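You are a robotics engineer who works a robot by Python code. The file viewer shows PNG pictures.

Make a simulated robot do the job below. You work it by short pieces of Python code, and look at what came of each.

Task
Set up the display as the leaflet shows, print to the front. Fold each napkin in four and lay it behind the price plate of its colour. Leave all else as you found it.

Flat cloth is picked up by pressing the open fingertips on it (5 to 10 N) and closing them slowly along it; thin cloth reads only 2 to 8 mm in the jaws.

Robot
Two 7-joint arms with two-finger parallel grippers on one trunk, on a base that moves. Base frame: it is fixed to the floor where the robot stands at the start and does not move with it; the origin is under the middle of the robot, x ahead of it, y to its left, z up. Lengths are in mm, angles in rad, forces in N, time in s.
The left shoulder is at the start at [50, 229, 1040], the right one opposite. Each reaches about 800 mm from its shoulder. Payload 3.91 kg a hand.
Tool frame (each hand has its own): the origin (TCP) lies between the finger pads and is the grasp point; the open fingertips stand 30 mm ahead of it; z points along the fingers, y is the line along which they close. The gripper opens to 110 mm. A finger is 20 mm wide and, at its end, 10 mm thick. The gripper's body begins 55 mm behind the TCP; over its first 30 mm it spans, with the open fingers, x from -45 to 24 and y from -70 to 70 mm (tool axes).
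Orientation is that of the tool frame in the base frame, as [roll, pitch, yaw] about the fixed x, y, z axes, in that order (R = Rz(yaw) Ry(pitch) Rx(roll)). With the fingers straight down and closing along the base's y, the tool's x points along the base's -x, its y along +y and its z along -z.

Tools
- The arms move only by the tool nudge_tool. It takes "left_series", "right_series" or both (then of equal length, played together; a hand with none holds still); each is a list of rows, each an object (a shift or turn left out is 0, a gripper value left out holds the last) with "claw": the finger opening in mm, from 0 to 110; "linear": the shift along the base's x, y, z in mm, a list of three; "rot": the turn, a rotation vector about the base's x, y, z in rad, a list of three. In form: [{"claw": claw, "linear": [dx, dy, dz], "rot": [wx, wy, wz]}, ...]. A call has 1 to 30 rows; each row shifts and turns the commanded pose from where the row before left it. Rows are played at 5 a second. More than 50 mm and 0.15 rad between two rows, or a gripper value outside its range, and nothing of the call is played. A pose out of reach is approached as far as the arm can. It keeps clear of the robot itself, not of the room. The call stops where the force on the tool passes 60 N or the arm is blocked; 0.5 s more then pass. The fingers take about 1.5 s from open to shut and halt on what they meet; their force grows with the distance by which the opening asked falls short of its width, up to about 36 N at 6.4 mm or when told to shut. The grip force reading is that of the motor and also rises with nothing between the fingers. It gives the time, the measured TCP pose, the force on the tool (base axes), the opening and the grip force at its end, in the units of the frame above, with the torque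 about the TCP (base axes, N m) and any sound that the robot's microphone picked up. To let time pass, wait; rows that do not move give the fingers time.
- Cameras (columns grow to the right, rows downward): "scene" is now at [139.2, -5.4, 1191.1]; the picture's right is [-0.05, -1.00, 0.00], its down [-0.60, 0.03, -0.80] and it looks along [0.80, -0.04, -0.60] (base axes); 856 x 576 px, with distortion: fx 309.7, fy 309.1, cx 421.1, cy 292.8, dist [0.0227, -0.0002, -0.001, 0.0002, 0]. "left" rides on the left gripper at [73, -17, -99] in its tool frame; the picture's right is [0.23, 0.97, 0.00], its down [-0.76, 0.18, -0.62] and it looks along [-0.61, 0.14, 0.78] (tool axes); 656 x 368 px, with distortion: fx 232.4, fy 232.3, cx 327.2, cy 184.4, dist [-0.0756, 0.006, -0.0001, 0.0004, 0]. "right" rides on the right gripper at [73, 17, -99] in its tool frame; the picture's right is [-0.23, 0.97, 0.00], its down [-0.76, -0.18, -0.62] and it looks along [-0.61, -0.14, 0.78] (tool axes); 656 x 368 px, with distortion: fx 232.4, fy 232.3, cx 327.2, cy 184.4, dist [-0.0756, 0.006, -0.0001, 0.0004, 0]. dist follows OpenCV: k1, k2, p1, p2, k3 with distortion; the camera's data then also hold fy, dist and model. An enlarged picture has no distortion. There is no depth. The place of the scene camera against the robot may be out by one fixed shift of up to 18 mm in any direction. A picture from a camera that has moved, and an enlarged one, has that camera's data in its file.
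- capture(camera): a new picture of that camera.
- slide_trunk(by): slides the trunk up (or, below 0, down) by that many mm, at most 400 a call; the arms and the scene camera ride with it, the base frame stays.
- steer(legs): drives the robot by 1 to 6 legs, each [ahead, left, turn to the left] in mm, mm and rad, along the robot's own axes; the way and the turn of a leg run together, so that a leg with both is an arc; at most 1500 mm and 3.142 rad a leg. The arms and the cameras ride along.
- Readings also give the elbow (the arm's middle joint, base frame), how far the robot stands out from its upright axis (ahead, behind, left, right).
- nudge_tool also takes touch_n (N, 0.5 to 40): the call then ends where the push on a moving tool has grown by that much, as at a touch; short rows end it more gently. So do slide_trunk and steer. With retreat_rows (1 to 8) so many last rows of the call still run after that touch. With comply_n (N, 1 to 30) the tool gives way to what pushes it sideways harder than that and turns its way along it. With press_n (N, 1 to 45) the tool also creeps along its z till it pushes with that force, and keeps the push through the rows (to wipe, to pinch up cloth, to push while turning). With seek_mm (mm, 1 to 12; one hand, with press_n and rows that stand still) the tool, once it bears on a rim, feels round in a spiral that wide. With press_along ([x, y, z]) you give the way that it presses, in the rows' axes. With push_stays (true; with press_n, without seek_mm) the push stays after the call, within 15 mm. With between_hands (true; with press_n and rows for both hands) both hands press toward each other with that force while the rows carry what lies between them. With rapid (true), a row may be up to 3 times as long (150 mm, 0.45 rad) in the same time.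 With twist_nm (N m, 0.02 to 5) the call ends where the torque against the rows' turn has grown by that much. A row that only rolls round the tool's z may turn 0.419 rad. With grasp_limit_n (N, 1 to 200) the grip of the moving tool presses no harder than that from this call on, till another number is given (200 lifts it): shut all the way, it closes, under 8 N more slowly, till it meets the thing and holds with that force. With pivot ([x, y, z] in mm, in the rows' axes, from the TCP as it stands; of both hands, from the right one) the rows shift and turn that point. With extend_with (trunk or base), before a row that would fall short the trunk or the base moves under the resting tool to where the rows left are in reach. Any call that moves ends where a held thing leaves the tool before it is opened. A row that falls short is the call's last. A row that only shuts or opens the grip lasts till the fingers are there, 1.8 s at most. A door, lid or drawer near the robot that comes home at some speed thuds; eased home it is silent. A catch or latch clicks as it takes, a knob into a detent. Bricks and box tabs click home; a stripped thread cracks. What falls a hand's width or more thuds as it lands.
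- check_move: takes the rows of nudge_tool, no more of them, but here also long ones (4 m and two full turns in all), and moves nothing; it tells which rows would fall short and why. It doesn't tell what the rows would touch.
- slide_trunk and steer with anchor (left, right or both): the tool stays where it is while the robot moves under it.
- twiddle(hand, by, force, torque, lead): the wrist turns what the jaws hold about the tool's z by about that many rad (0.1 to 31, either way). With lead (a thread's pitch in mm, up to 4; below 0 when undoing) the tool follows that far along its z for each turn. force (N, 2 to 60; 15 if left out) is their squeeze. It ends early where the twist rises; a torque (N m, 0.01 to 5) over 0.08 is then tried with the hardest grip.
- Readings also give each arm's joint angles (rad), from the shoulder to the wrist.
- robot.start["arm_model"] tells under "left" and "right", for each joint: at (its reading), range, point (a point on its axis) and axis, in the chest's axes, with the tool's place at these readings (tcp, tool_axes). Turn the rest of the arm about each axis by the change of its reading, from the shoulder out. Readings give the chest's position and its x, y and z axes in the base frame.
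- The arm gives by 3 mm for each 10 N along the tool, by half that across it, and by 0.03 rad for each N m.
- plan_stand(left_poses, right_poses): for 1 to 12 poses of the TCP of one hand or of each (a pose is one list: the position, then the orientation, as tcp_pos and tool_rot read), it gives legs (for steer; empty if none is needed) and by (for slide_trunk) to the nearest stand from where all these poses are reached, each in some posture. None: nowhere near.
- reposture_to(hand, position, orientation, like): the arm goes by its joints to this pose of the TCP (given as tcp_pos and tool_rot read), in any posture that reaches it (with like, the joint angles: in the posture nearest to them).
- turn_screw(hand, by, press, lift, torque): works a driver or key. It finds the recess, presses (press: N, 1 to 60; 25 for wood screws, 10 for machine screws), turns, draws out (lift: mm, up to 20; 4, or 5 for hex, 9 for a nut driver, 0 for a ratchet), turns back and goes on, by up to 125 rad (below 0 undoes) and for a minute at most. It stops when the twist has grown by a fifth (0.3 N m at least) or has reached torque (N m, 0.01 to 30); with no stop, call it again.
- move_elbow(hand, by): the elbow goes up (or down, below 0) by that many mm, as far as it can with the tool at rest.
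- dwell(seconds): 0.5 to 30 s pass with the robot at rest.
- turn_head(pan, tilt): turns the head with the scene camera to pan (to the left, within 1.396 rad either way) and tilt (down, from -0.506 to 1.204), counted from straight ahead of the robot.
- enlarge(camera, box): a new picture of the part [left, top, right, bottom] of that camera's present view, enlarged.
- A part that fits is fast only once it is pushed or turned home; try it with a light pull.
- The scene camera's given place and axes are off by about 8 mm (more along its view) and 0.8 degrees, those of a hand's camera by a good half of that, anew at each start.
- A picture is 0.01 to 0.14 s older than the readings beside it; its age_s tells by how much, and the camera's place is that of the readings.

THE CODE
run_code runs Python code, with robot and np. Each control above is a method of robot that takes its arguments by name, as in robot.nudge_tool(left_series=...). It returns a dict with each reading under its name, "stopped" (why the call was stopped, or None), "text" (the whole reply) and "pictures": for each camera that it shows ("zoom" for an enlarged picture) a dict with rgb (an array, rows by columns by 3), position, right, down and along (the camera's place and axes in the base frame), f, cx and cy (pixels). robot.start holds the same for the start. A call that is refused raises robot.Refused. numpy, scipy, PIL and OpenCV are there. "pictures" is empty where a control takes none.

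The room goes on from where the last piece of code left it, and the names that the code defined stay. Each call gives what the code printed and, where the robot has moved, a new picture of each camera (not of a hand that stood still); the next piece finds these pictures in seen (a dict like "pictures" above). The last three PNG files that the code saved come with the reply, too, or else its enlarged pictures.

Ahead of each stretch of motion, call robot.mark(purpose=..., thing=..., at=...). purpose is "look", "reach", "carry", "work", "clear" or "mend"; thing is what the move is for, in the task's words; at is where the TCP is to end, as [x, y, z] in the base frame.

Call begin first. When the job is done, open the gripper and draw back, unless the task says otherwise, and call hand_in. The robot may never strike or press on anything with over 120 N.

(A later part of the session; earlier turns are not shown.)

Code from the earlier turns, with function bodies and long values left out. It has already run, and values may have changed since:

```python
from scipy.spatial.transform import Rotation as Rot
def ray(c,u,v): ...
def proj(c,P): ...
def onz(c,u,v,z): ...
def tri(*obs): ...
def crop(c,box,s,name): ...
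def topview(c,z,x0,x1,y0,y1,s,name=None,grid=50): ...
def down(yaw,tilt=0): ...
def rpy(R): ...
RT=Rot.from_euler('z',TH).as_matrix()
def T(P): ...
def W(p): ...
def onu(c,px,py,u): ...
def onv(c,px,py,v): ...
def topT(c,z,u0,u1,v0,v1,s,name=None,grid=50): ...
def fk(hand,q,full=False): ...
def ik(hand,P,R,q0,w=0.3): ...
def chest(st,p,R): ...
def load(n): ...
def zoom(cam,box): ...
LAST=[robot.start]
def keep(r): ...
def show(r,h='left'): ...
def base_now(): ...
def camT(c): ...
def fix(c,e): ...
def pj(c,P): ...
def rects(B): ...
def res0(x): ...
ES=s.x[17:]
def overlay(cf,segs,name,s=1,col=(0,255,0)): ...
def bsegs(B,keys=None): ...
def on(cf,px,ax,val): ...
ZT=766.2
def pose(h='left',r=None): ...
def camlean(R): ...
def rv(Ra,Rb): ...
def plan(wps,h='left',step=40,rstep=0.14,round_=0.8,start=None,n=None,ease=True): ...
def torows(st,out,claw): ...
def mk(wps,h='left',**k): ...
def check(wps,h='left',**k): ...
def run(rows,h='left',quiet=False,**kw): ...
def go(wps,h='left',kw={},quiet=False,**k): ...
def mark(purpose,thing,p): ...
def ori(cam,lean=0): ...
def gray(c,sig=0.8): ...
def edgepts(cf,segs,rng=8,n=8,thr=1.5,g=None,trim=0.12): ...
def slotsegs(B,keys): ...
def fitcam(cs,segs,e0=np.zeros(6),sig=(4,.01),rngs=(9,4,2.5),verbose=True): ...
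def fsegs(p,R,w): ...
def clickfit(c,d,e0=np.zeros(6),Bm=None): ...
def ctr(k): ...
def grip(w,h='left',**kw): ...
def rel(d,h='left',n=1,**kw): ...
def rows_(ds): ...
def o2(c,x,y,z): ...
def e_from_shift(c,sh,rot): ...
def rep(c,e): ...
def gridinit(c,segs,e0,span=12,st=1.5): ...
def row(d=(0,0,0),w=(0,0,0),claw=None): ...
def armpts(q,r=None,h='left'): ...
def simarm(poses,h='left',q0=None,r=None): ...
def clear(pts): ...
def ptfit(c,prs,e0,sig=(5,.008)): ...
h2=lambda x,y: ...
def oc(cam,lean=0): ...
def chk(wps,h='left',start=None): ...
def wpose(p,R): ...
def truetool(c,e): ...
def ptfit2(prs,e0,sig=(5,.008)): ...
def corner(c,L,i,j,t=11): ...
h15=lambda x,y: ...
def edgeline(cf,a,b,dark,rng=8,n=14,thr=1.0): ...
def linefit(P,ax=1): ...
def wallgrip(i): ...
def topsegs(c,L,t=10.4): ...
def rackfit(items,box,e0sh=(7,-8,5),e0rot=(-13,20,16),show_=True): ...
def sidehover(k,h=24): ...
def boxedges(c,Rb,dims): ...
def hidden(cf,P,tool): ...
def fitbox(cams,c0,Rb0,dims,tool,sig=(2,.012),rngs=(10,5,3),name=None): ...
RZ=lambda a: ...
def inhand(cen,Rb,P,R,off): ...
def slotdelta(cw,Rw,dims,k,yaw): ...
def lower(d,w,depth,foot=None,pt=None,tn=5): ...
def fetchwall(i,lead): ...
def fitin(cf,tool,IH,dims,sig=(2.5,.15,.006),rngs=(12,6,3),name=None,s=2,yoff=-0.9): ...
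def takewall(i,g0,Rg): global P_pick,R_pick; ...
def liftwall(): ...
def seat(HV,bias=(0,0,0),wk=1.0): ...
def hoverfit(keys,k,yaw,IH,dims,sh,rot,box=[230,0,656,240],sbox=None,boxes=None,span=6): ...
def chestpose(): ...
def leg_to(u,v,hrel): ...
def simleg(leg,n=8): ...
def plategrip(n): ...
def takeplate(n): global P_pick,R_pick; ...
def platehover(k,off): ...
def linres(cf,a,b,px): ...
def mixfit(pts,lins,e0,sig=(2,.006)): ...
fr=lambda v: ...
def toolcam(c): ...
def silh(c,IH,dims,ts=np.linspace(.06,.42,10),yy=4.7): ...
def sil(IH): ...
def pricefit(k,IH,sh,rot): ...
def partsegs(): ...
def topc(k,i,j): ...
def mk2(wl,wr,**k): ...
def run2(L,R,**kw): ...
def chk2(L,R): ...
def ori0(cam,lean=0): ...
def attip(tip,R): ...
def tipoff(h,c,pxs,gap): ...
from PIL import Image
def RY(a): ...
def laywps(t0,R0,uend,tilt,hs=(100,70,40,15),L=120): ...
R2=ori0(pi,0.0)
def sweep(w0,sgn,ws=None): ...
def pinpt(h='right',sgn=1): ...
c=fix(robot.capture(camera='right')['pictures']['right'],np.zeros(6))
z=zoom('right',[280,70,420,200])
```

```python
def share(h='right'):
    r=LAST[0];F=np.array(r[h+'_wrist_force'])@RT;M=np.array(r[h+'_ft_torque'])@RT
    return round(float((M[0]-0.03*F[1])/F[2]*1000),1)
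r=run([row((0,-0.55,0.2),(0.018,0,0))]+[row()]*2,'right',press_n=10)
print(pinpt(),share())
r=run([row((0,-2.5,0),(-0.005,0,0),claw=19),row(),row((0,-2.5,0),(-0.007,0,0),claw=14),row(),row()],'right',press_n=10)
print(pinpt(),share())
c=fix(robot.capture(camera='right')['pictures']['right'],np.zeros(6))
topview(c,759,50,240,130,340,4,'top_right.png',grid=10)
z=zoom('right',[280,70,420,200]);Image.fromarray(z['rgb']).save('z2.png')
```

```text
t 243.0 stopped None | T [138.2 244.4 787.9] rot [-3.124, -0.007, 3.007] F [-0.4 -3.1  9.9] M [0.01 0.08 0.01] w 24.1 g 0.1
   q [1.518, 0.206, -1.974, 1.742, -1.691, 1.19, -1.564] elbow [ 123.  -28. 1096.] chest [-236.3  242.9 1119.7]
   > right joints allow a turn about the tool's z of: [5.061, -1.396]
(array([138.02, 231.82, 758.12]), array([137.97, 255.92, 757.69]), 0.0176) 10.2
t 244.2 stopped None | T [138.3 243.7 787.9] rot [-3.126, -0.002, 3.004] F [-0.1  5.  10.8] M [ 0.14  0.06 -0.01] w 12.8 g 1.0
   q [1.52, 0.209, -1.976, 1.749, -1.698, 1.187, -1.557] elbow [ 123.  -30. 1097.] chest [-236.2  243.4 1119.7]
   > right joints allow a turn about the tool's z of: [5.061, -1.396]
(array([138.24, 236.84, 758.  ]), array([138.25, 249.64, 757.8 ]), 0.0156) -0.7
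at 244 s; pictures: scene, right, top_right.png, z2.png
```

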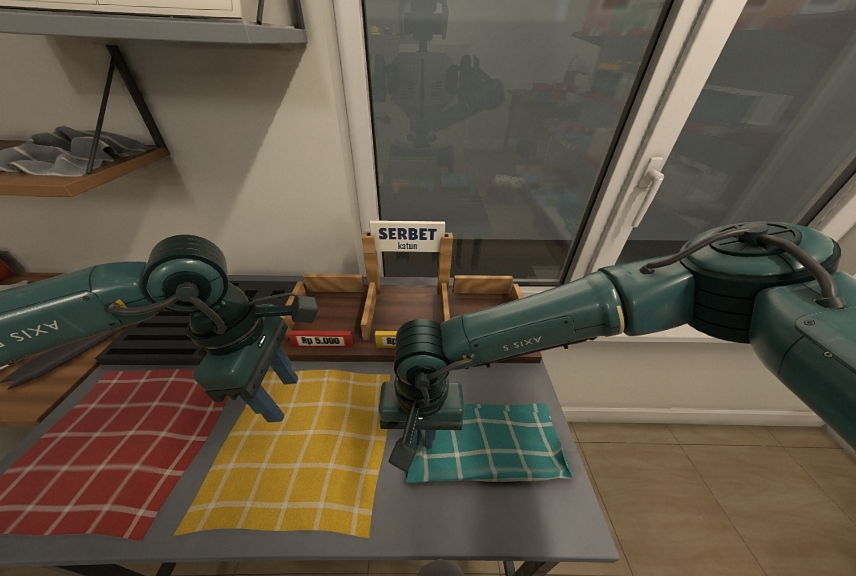

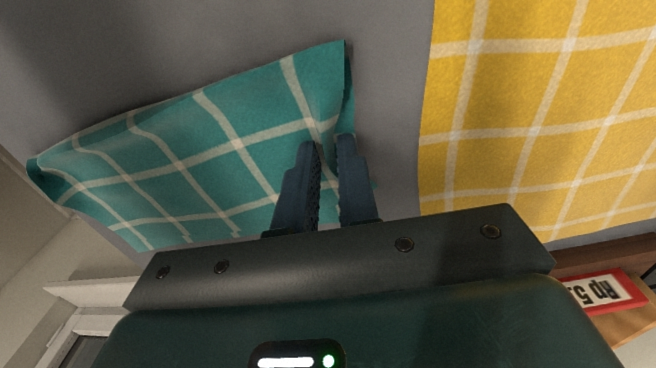

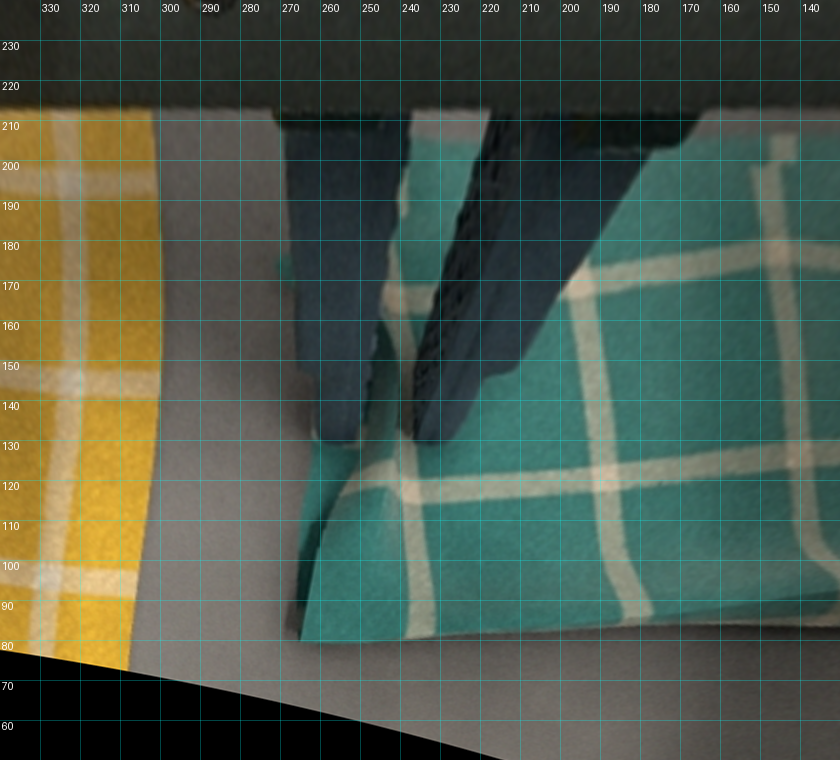

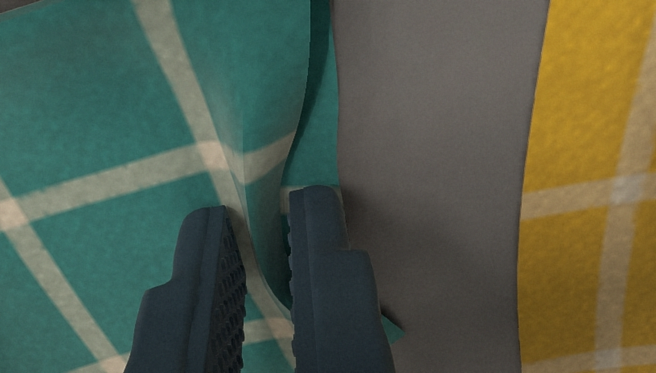

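```python
r=run([row((0,-4,0),(-0.015,0,0)),row((0,-3,0),(-0.02,0,0),claw=0),row(claw=0),row(claw=0),row(claw=0)],'right',press_n=8)
print(pinpt(),share())
z=zoom('right',[280,70,420,200]);Image.fromarray(z['rgb']).save('z2.png')
mark('work','teal napkin, second fold',[138,55,805])
r=run([row((0,0,8)),row((0,-1,12)),row((0,-3,14)),row((0,-3,8))],'right')
z=zoom('right',[240,40,440,230]);Image.fromarray(z['rgb']).save('z3.png')
z=zoom('scene',[370,380,600,500]);Image.fromarray(z['rgb']).save('z.png')
```

```text
t 245.4 stopped None | T [138.4 236.1 788.3] rot [-3.086, 0.002, 3.004] F [-0.4  4.5  8.1] M [ 0.16  0.02 -0.01] w 1.9 g 35.8
   q [1.531, 0.206, -1.986, 1.751, -1.693, 1.216, -1.553] elbow [ 123.  -29. 1099.] chest [-236.1  243.3 1119.7]
   > right joints allow a turn about the tool's z of: [4.887, -1.396]
(array([138.5 , 233.44, 758.4 ]), array([138.5 , 235.33, 758.29]), 0.0556) 3.0
t 246.7 stopped None | T [138.4 226.2 826.7] rot [-3.079, 0.001, 3.004] F [0.1 0.  0.2] M [ 0.01  0.01 -0.01] w 1.9 g 35.7
   q [1.604, 0.255, -1.941, 1.824, -1.632, 1.276, -1.557] elbow [ 121.  -43. 1123.] chest [-235.7  243.1 1119.6]
   > right joints allow a turn about the tool's z of: [4.538, -1.396]
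at 247 s; pictures: scene, right, z2.png, z3.png, z.png
```

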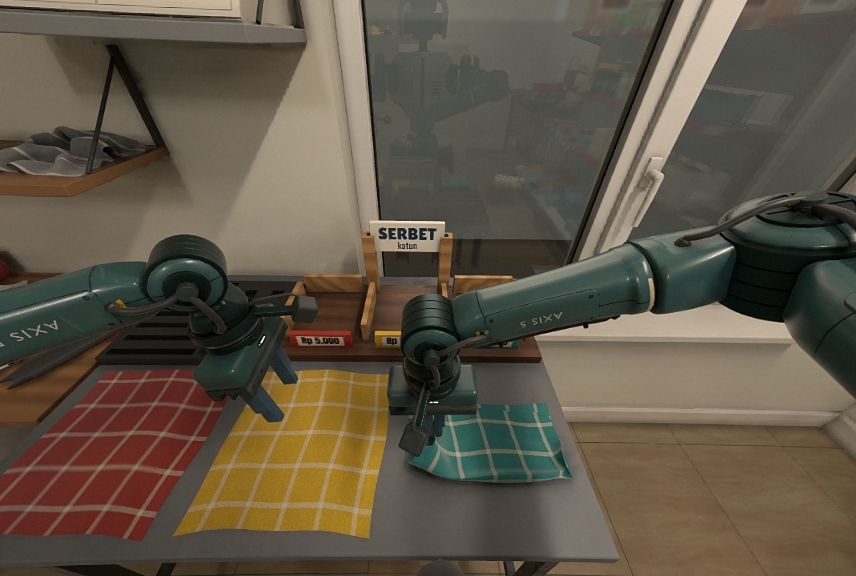

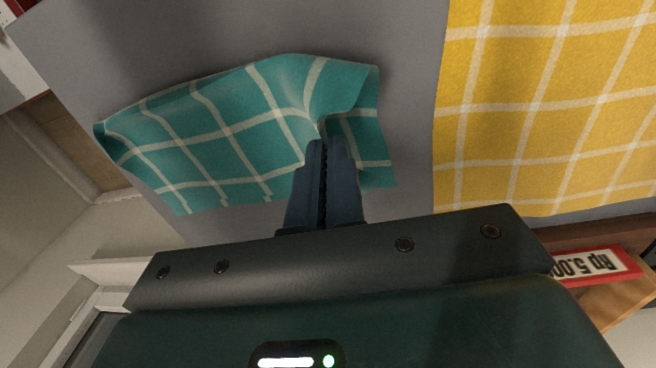

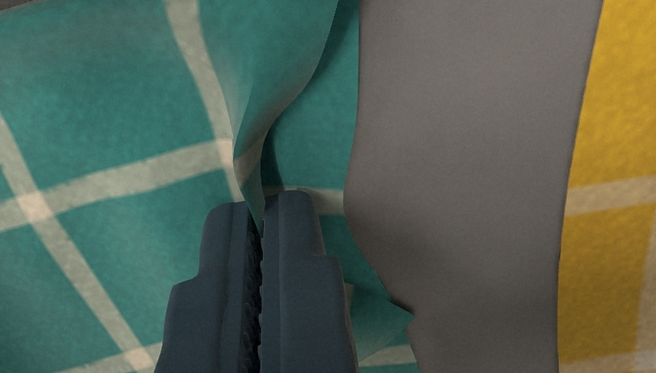

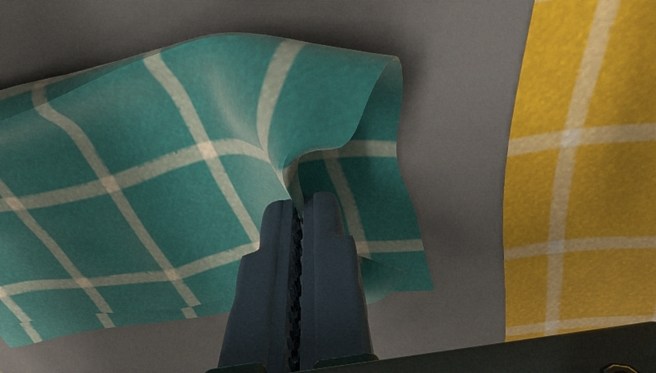

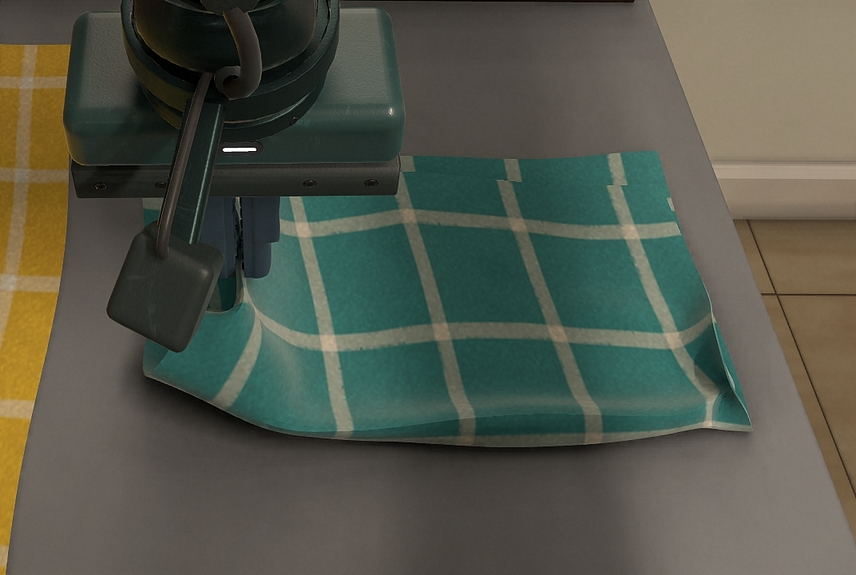

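```python
def RX(a): return Rot.from_rotvec([a,0,0]).as_matrix()
Rs_=RX(-0.024)@R2
mark('mend','teal napkin, left end of the strip',attip([138,244,760],Rs_))
r=go([(attip([138,230,758+14],Rs_),Rs_)],'right',step=15,quiet=True)
r=run([row((0,6,0),claw=20),row((0,5,0),claw=40),row((0,3,0),claw=56),row(claw=56),row(claw=56)],'right')
print(pinpt())
c=fix(robot.capture(camera='right')['pictures']['right'],np.zeros(6))
topview(c,759,50,240,130,340,4,'top_right.png',grid=10)
z=zoom('right',[260,50,440,210]);Image.fromarray(z['rgb']).save('z2.png')
```

```text
t 248.8 stopped None | T [137.6 244.3 801.8] rot [-3.114, -0.005, 3.004] F [ 0.2 -0.3  0.3] M [0.05 0.03 0.  ] w 55.6 g 0.1
   q [1.541, 0.211, -1.951, 1.763, -1.674, 1.225, -1.555] elbow [ 123.  -30. 1103.] chest [-235.7  243.  1119.7]
   > right joints allow a turn about the tool's z of: [4.538, -1.396]
(array([137.44, 215.7 , 772.58]), array([137.49, 271.28, 771.04]), 0.0276)
at 249 s; pictures: scene, right, top_right.png, z2.png
```

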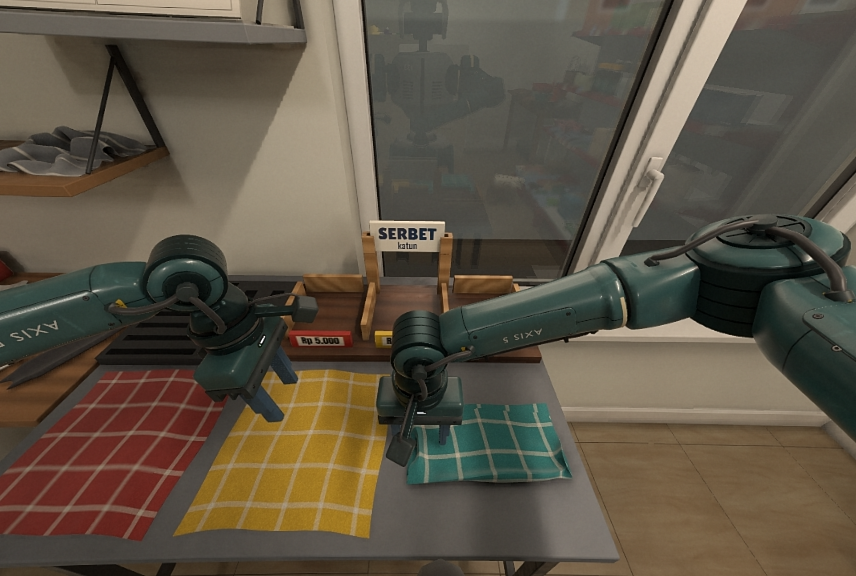

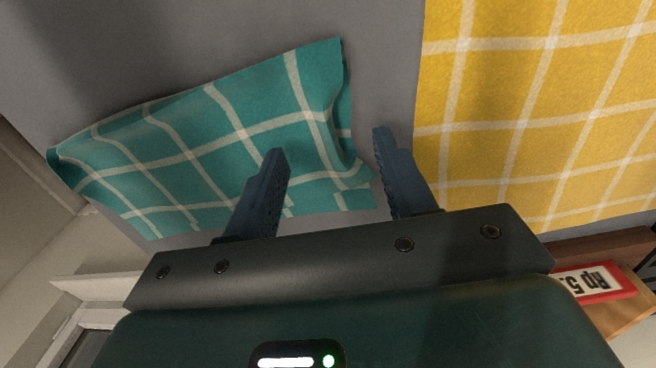

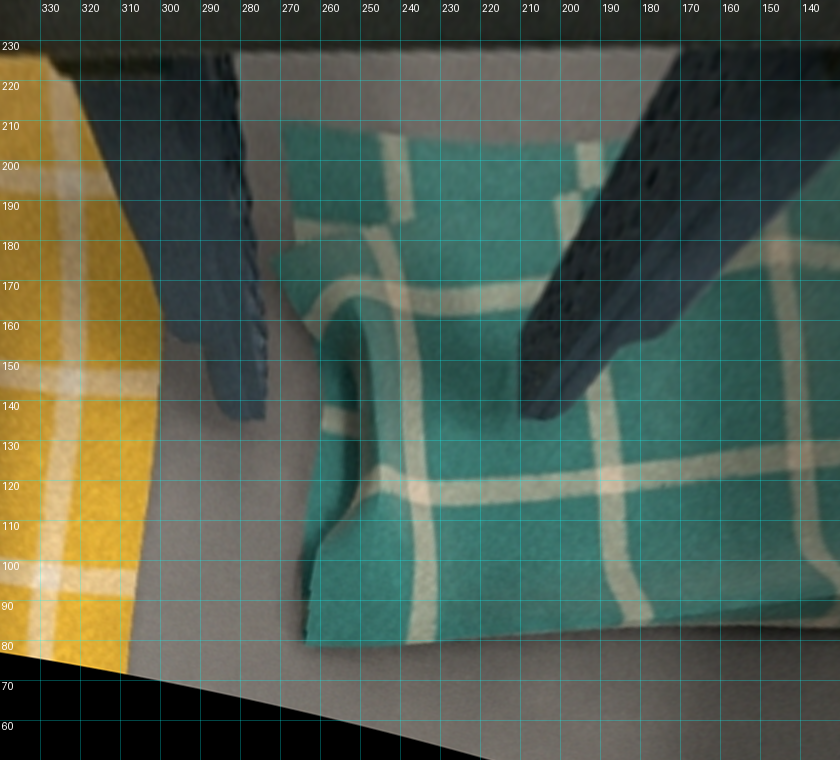

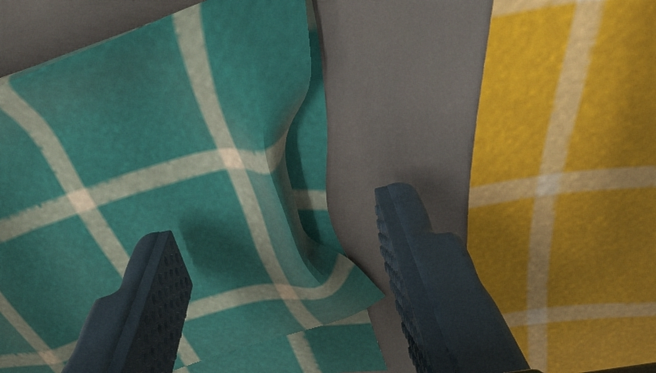

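```python
r=run([row((0,-5,-4)),row((0,-1.5,-5))],'right',quiet=True)
r=run([row(claw=56)]*4,'right',press_n=8)
print(pinpt(),share())
rows=[row((0,-2,0))]
for w in (51,46,41,36,31): rows.append(row((0,-2.8,0),(-0.003,0,0),claw=w))
r=run(rows+[row(claw=31)]*2,'right',press_n=8)
print(pinpt(),share())
c=fix(robot.capture(camera='right')['pictures']['right'],np.zeros(6))
topview(c,759,50,240,130,340,4,'top_right.png',grid=10)
z=zoom('right',[260,50,440,210]);Image.fromarray(z['rgb']).save('z2.png')
```

```text
t 250.6 stopped None | T [137.3 237.4 787.5] rot [-3.114, -0.004, 3.004] F [-1.  -2.2 10.7] M [-0.06  0.05 -0.01] w 55.6 g 0.1
   q [1.517, 0.222, -1.974, 1.758, -1.703, 1.203, -1.559] elbow [ 122.  -33. 1095.] chest [-236.4  242.9 1119.9]
   > right joints allow a turn about the tool's z of: [5.061, -1.396]
(array([137.2 , 208.8 , 758.28]), array([137.25, 264.38, 756.74]), 0.0276) 0.7
t 252.5 stopped None | T [137.3 223.1 787.7] rot [-3.103, -0.002, 3.005] F [-0.3  2.3  9.1] M [-0.05  0.08  0.02] w 29.4 g 0.1
   q [1.525, 0.258, -1.986, 1.791, -1.712, 1.206, -1.562] elbow [ 120.  -44. 1098.] chest [-236.1  243.2 1119.7]
   > right joints allow a turn about the tool's z of: [5.061, -1.396]
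(array([137.24, 207.23, 758.29]), array([137.24, 236.61, 757.16]), 0.0386) -13.2
at 253 s; pictures: scene, right, top_right.png, z2.png
```

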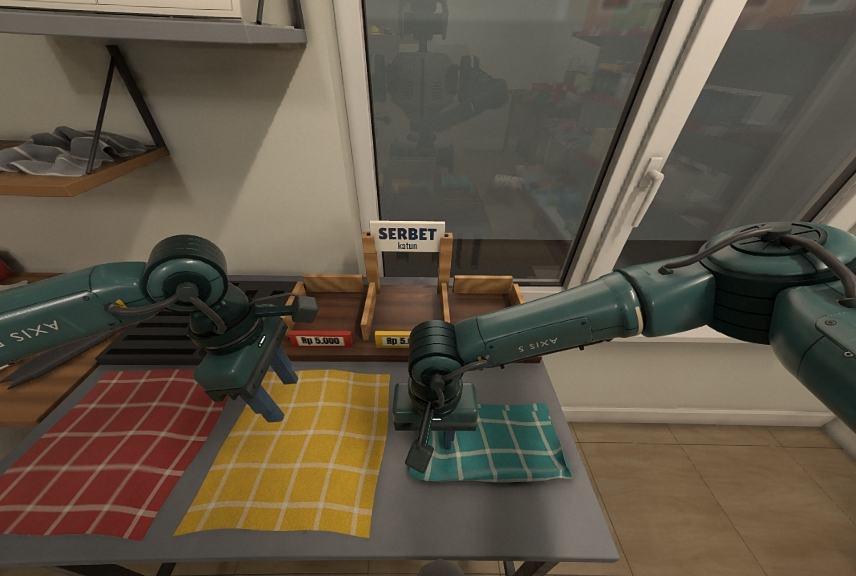

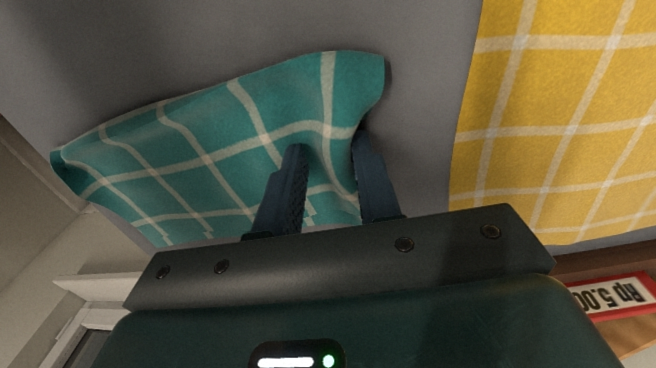

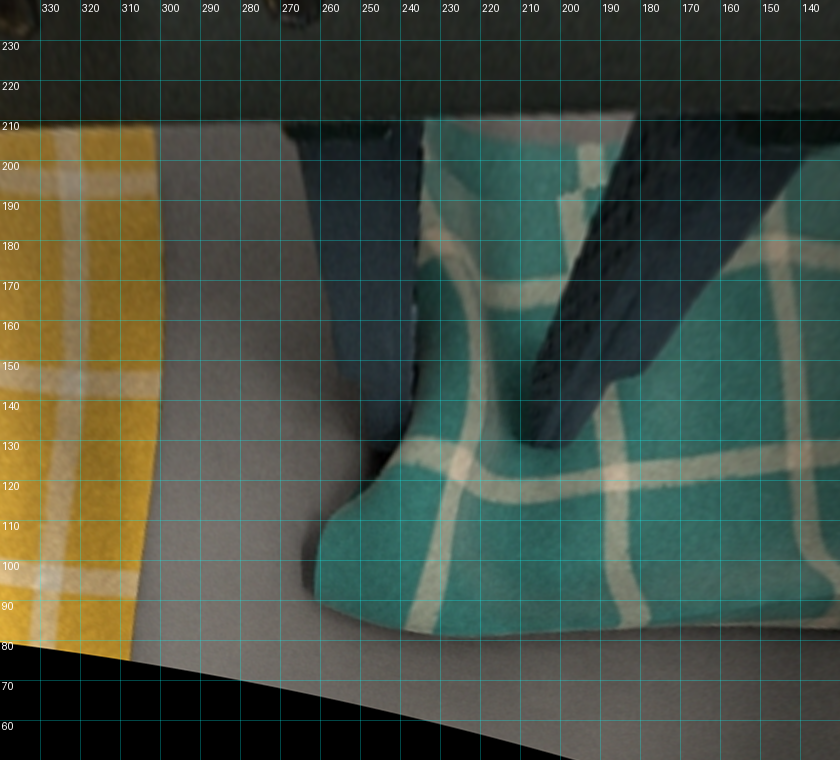

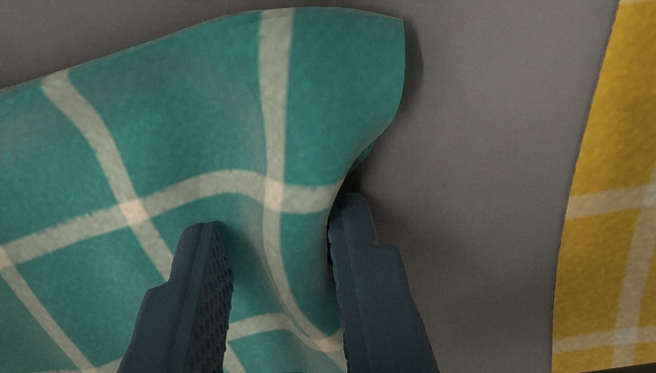

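```python
rows=[row((0,-2,0),(-0.016,0,0),claw=24),row((0,-2.2,0),(-0.012,0,0),claw=19),row((0,-2.1,0),(-0.016,0,0),claw=14),row((0,-4.5,0),(-0.03,0,0),claw=0)]
r=run(rows+[row(claw=0)]*3,'right',press_n=8)
print(pinpt(),share())
z=zoom('right',[260,50,440,210]);Image.fromarray(z['rgb']).save('z2.png')
mark('work','teal napkin, second fold',[138,75,805])
r=run([row((0,0,8)),row((0,-2,12)),row((0,-5,14)),row((0,-5,10))],'right')
z=zoom('right',[240,40,440,230]);Image.fromarray(z['rgb']).save('z3.png')
z=zoom('scene',[370,380,600,500]);Image.fromarray(z['rgb']).save('z.png')
```

```text
t 254.2 stopped None | T [137.1 213.8 788. ] rot [-3.037, 0.002, 3.007] F [-0.1  5.   8.6] M [ 0.19  0.1  -0.04] w 3.4 g 11.9
   q [1.539, 0.243, -2.004, 1.785, -1.702, 1.253, -1.557] elbow [ 121.  -39. 1102.] chest [-236.   243.4 1119.7]
   > right joints allow a turn about the tool's z of: [4.887, -1.396]
(array([137.14, 208.93, 758.34]), array([137.13, 212.32, 757.99]), 0.1046) 4.4
t 255.4 stopped None | T [137.  198.5 828.6] rot [-3.027, 0.0, 3.007] F [ 0.1 -0.1  0.3] M [ 0.01  0.01 -0.01] w 3.1 g 11.1
   q [1.62, 0.307, -1.958, 1.869, -1.637, 1.316, -1.569] elbow [ 118.  -59. 1127.] chest [-235.8  243.  1119.6]
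   > right joints allow a turn about the tool's z of: [4.538, -1.396]
at 255 s; pictures: scene, right, z2.png, z3.png, z.png
```

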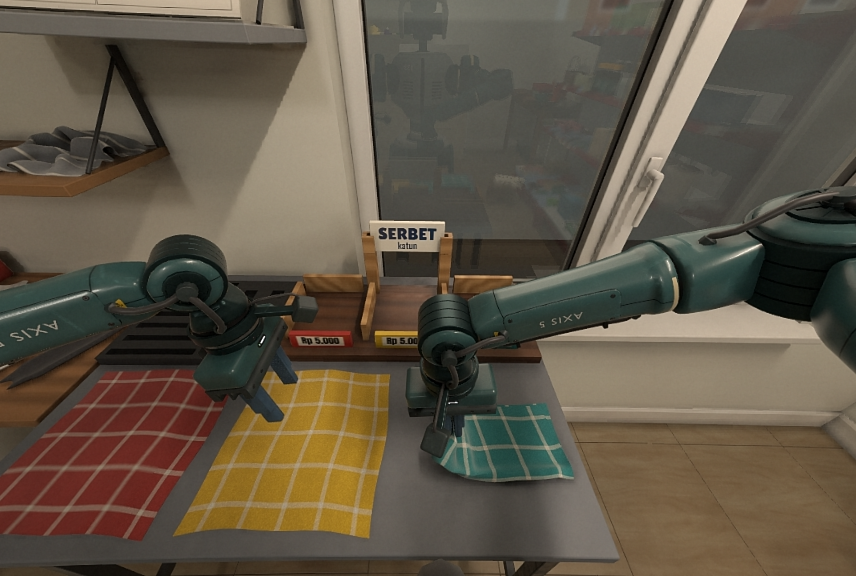

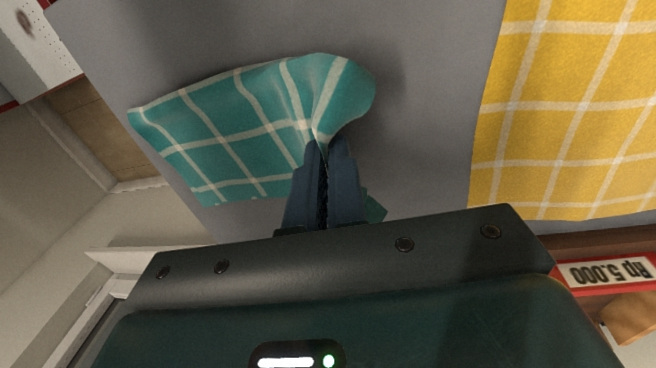

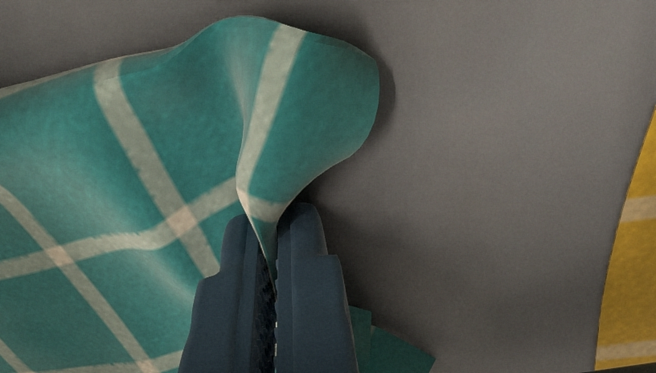

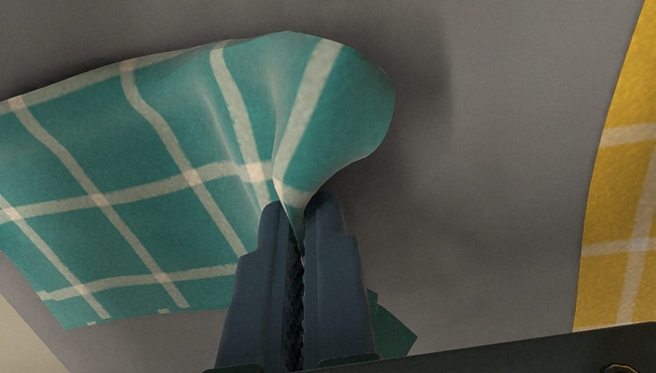

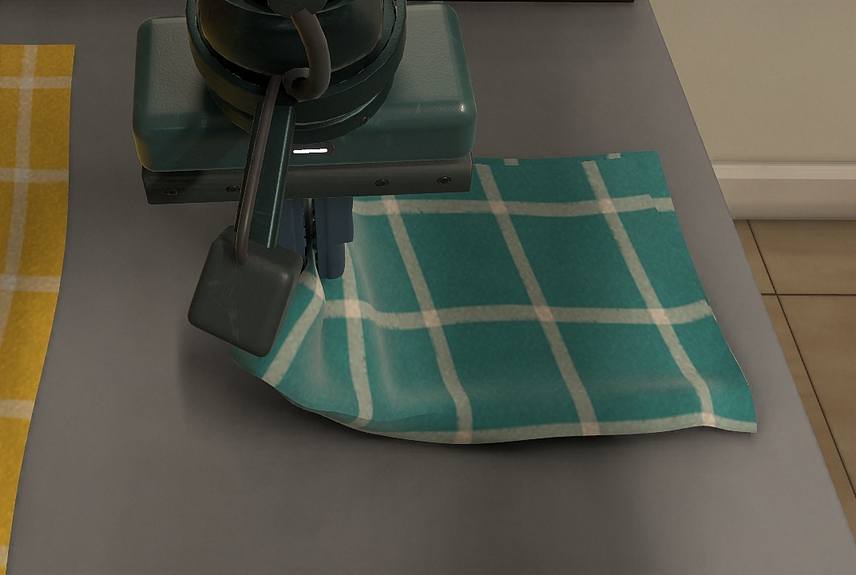

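```python
def Rt_(t): return RX(t)@R2     # t>0: wrist toward -v (right)
wp=[(attip([138,175,758+68],Rt_(0)),Rt_(0)),(attip([138,144,758+80],Rt_(.15)),Rt_(.15)),(attip([138,110,758+70],Rt_(.35)),Rt_(.35)),(attip([138,88,758+48],Rt_(.5)),Rt_(.5))]
print(Rt_(.5)[:,2],chk(wp,'right'))
r=go(wp,'right',step=18)
z=zoom('right',[200,30,440,230]);Image.fromarray(z['rgb']).save('z3.png')
z=zoom('scene',[420,370,620,500]);Image.fromarray(z['rgb']).save('z.png')
```

```text
[ 0.    0.48 -0.88] every row is in reach
t 257.8 stopped None | T [139.1  73.5 831.5] rot [2.641, -0.005, 3.004] F [ 0.1 -0.1  0.4] M [-0.03  0.02  0.02] w 3.1 g 11.7
   q [1.461, 1.093, -1.868, 2.065, -1.468, 0.846, -2.286] elbow [ -23. -251. 1097.] chest [-235.7  243.1 1119.7]
   > right joints allow a turn about the tool's z of: [5.411, -0.698]
at 258 s; pictures: scene, right, z3.png, z.png
```

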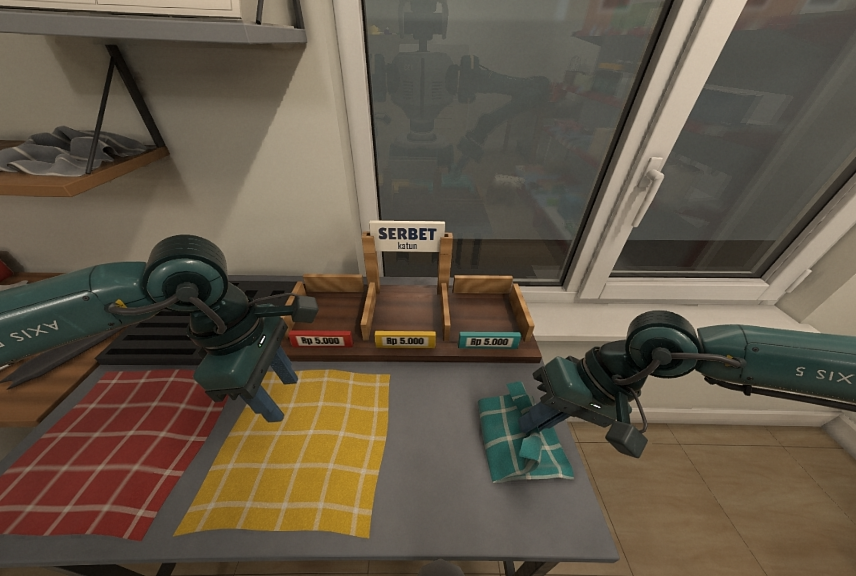

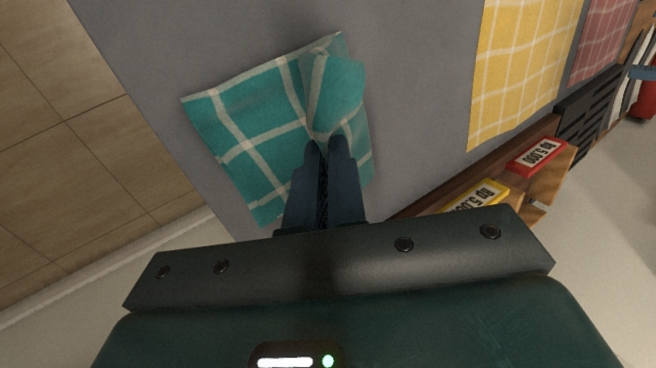

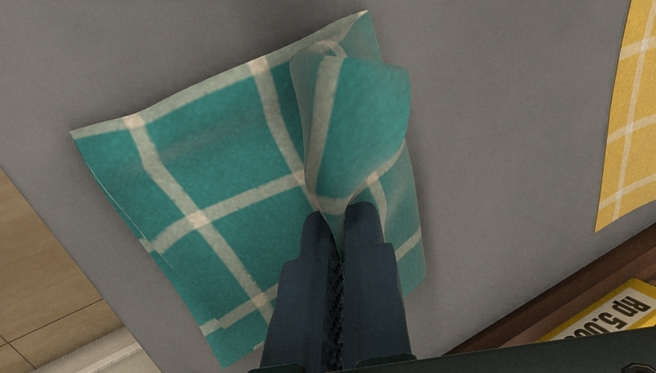

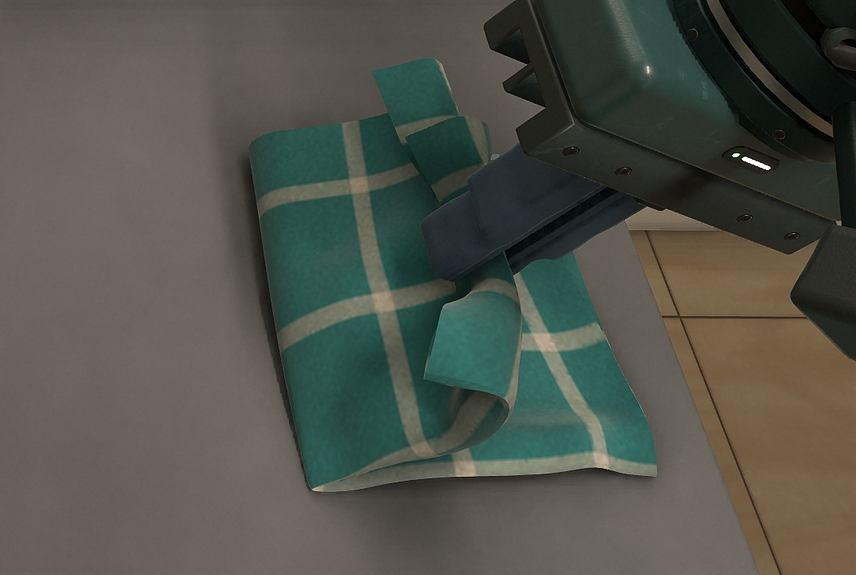

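```python
Rf=Rt_(.6)
r=go([(attip([137,79,758+17],Rf),Rf)],'right',step=15,quiet=True)
y=Rf[:,1]*np.sign(Rf[1,1])
r=run([row(y*5.5,claw=14),row(y*7,claw=28),row(y*6,claw=40),row(claw=40)],'right')
z=zoom('scene',[420,370,620,500]);Image.fromarray(z['rgb']).save('z0.png')
p,R=pose('right')
mark('clear','teal napkin',p+[0,-52,40])
r=go([(p+[0,-22,6],Rf),(p+[0,-45,22],Rf),(p+[0,-52,45],Rt_(.5))],'right',step=18)
z=zoom('right',[200,30,440,230]);Image.fromarray(z['rgb']).save('z3.png')
z=zoom('scene',[420,370,620,500]);Image.fromarray(z['rgb']).save('z.png')
```

```text
t 260.1 stopped None | T [136.4  77.1 810.4] rot [2.543, -0.002, 3.002] F [ 0.3 -0.3  0.3] M [-0.    0.03  0.04] w 39.5 g 0.1
   q [1.401, 1.103, -1.895, 2.026, -1.388, 0.721, -2.424] elbow [ -28. -252. 1086.] chest [-235.8  243.1 1118.6]
   > right joints allow a turn about the tool's z of: [5.585, -0.524]
t 261.6 stopped None | T [136.5  24.7 855.6] rot [2.643, 0.005, 3.011] F [ 0.1 -0.1  0.3] M [-0.01  0.01  0.02] w 39.5 g 0.0
   q [1.506, 1.251, -1.833, 2.079, -1.358, 0.944, -2.459] elbow [ -66. -273. 1106.] chest [-235.8  243.1 1118.6]
   > right joints allow a turn about the tool's z of: [5.411, -0.524]
at 262 s; pictures: scene, right, z0.png, z3.png, z.png
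```

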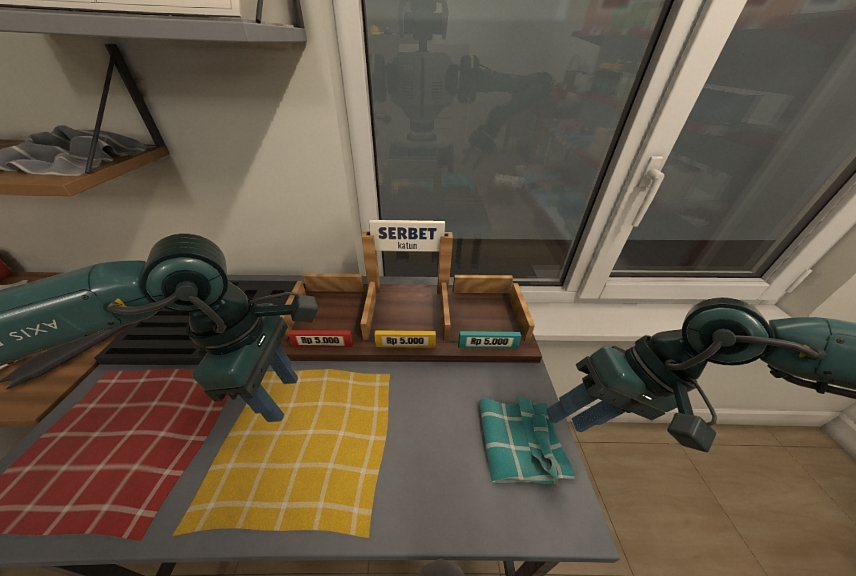

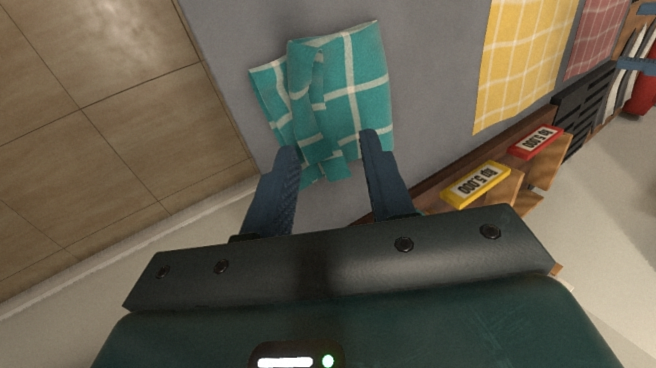

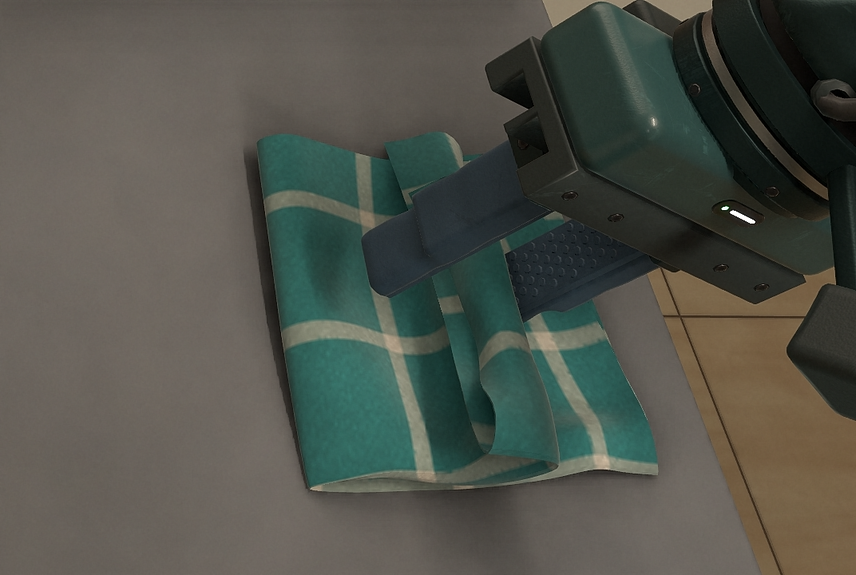

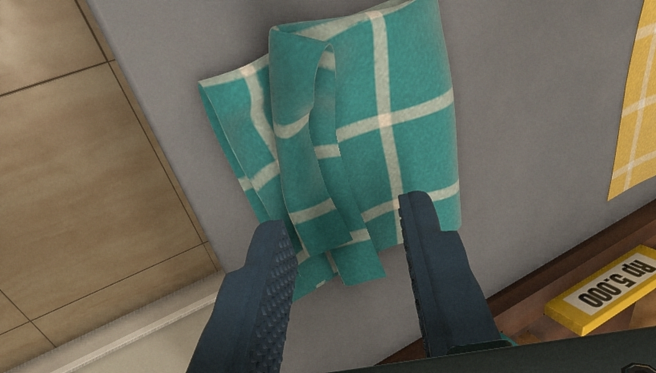

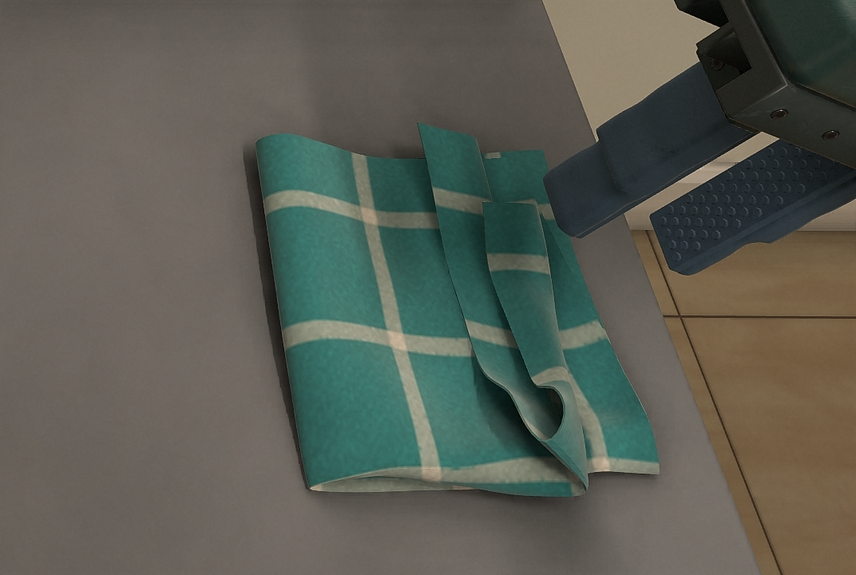

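```python
r=keep(robot.dwell(seconds=1.0))
zs=zoom('scene',[440,380,620,500]);Image.fromarray(zs['rgb']).save('z.png')
zr=zoom('right',[220,10,440,200]);Image.fromarray(zr['rgb']).save('z3.png')
```

```text
at 263 s; pictures: scene, z.png, z3.png
```

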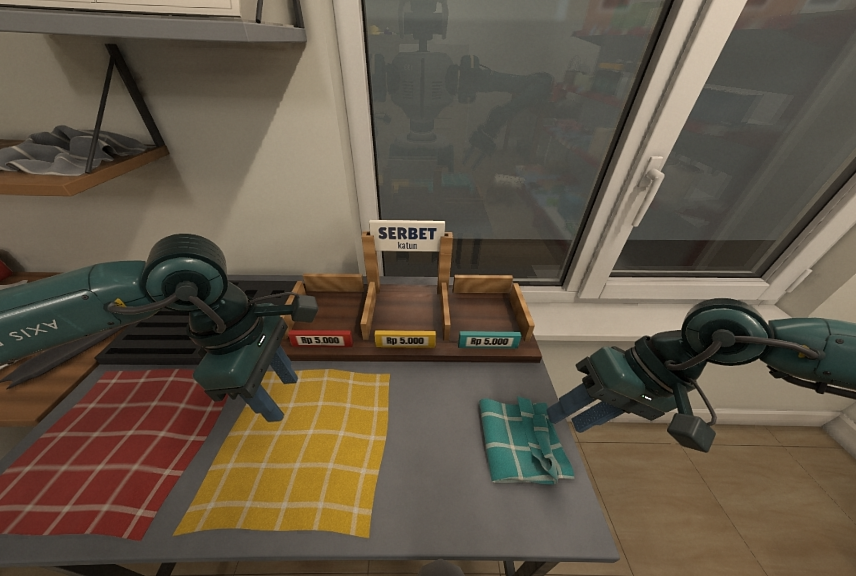

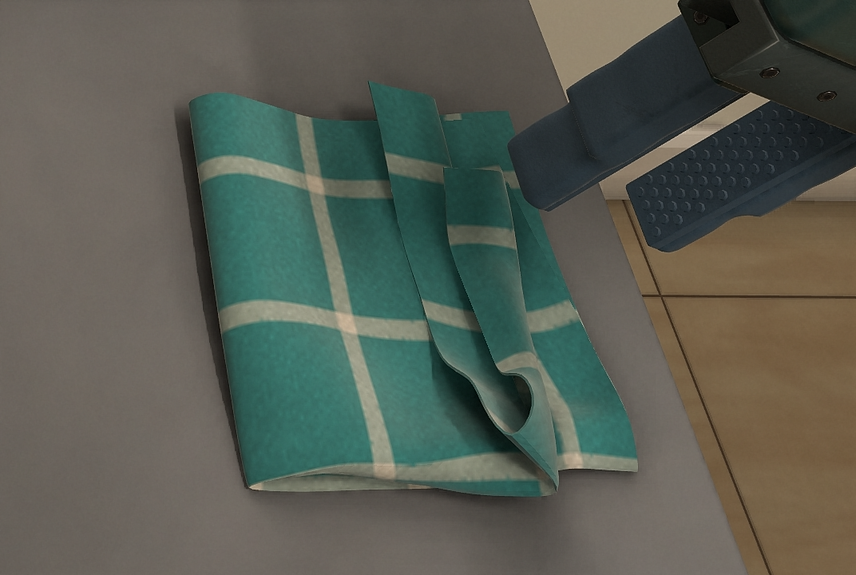

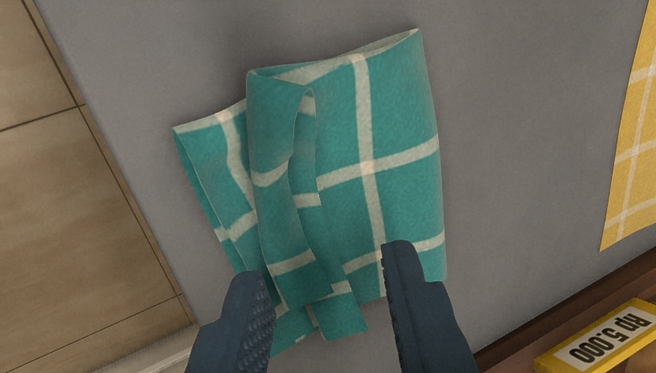

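```python
cs_=fix(zs,ES);cr_=fix(zr,np.zeros(6));cr_['position']=cr_['position']-np.array([-1,2.5,-8.5])
for nm,a,b in [('outer back corner',(369,81),(367,331)),('inner back corner',(444,168),(332,294)),('outer l1',(386,163),(351,287)),('outer l2',(425,311),(320,199)),('inner l1',(448,235),(312,255)),('inner l2',(497,367),(288,166)),('hem front corner',(513,434),(309,87)),('root front',(555,490),(249,71)),('fold front',(249,488),(416,29)),('low right front',(637,471),(173,127)),('cross',(345,324),(366,168))]:
    P,e=tri((cs_,*a),(cr_,*b));print(nm,(P-[0,0,ZT]).round(1),e)
topview(cs_,ZT+8,50,240,-10,200,4,'top.png',grid=10)
```

```text
outer back corner [212.4  75.5  20. ] [0.8, 0.8]
inner back corner [176.7  58.7  24. ] [0.6, 0.6]
outer l1 [184.6  74.5  13.6] [0.3, 0.3]
outer l2 [136.4  71.6   6.5] [0.3, 0.3]
inner l1 [159.6  58.8  10.9] [0.7, 0.7]
inner l2 [114.5  56.7  15.9] [0.5, 0.5]
hem front corner [87.1 65.  34.9] [0.7, 0.7]
root front [78.4 50.8 18.4] [0.7, 0.7]
fold front [ 83.6 137.7   2.6] [0.4, 0.4]
low right front [88.6 19.4  6.8] [0.4, 0.4]
cross [131.3  99.    6.7] [0.5, 0.5]
at 263 s; pictures: top.png
```

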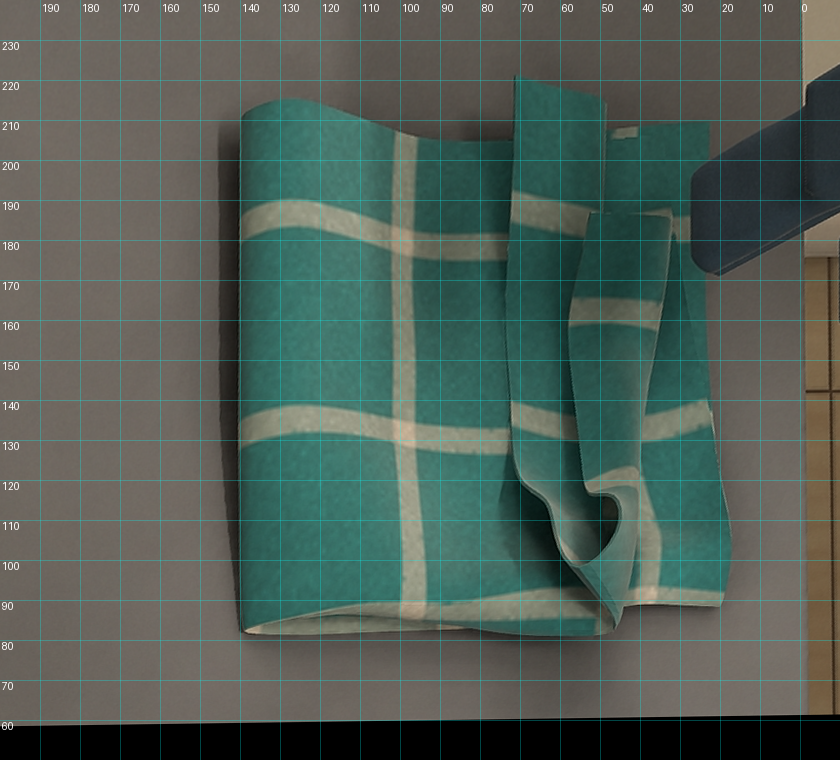

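```python
Rb_=Rt_(-.11)
mark('mend','teal napkin, turned-back hem',attip([162,62,762],Rb_))
wp=[(attip([160,80,758+52],Rt_(.1)),Rt_(.1),10),(attip([162,91,758+30],Rb_),Rb_,0),(attip([162,91,758+9],Rb_),Rb_,0)]
rows=mk(wp,'right',step=25)
for x in rows: x['claw']=0.
r=run(rows,'right',quiet=True)
r=run([row(claw=0)]*4,'right',press_n=4)
print(pinpt(),share())
z=zoom('right',[220,40,440,230]);Image.fromarray(z['rgb']).save('z3.png')
z=zoom('scene',[440,380,620,500]);Image.fromarray(z['rgb']).save('z.png')
```

```text
t 265.6 stopped None | T [161.9  93.9 792.6] rot [-3.032, 0.0, 3.005] F [0.4 0.1 0.2] M [-0.02  0.04 -0.01] w 0.0 g 28.1
   q [1.539, 0.618, -1.995, 1.908, -1.778, 1.272, -1.791] elbow [  81. -148. 1103.] chest [-235.8  243.1 1119.5]
   > right joints allow a turn about the tool's z of: [4.887, -1.222]
(array([161.92,  90.64, 762.78]), array([161.92,  90.64, 762.78]), 0.1096) -84.9
at 266 s; pictures: scene, right, z3.png, z.png
```

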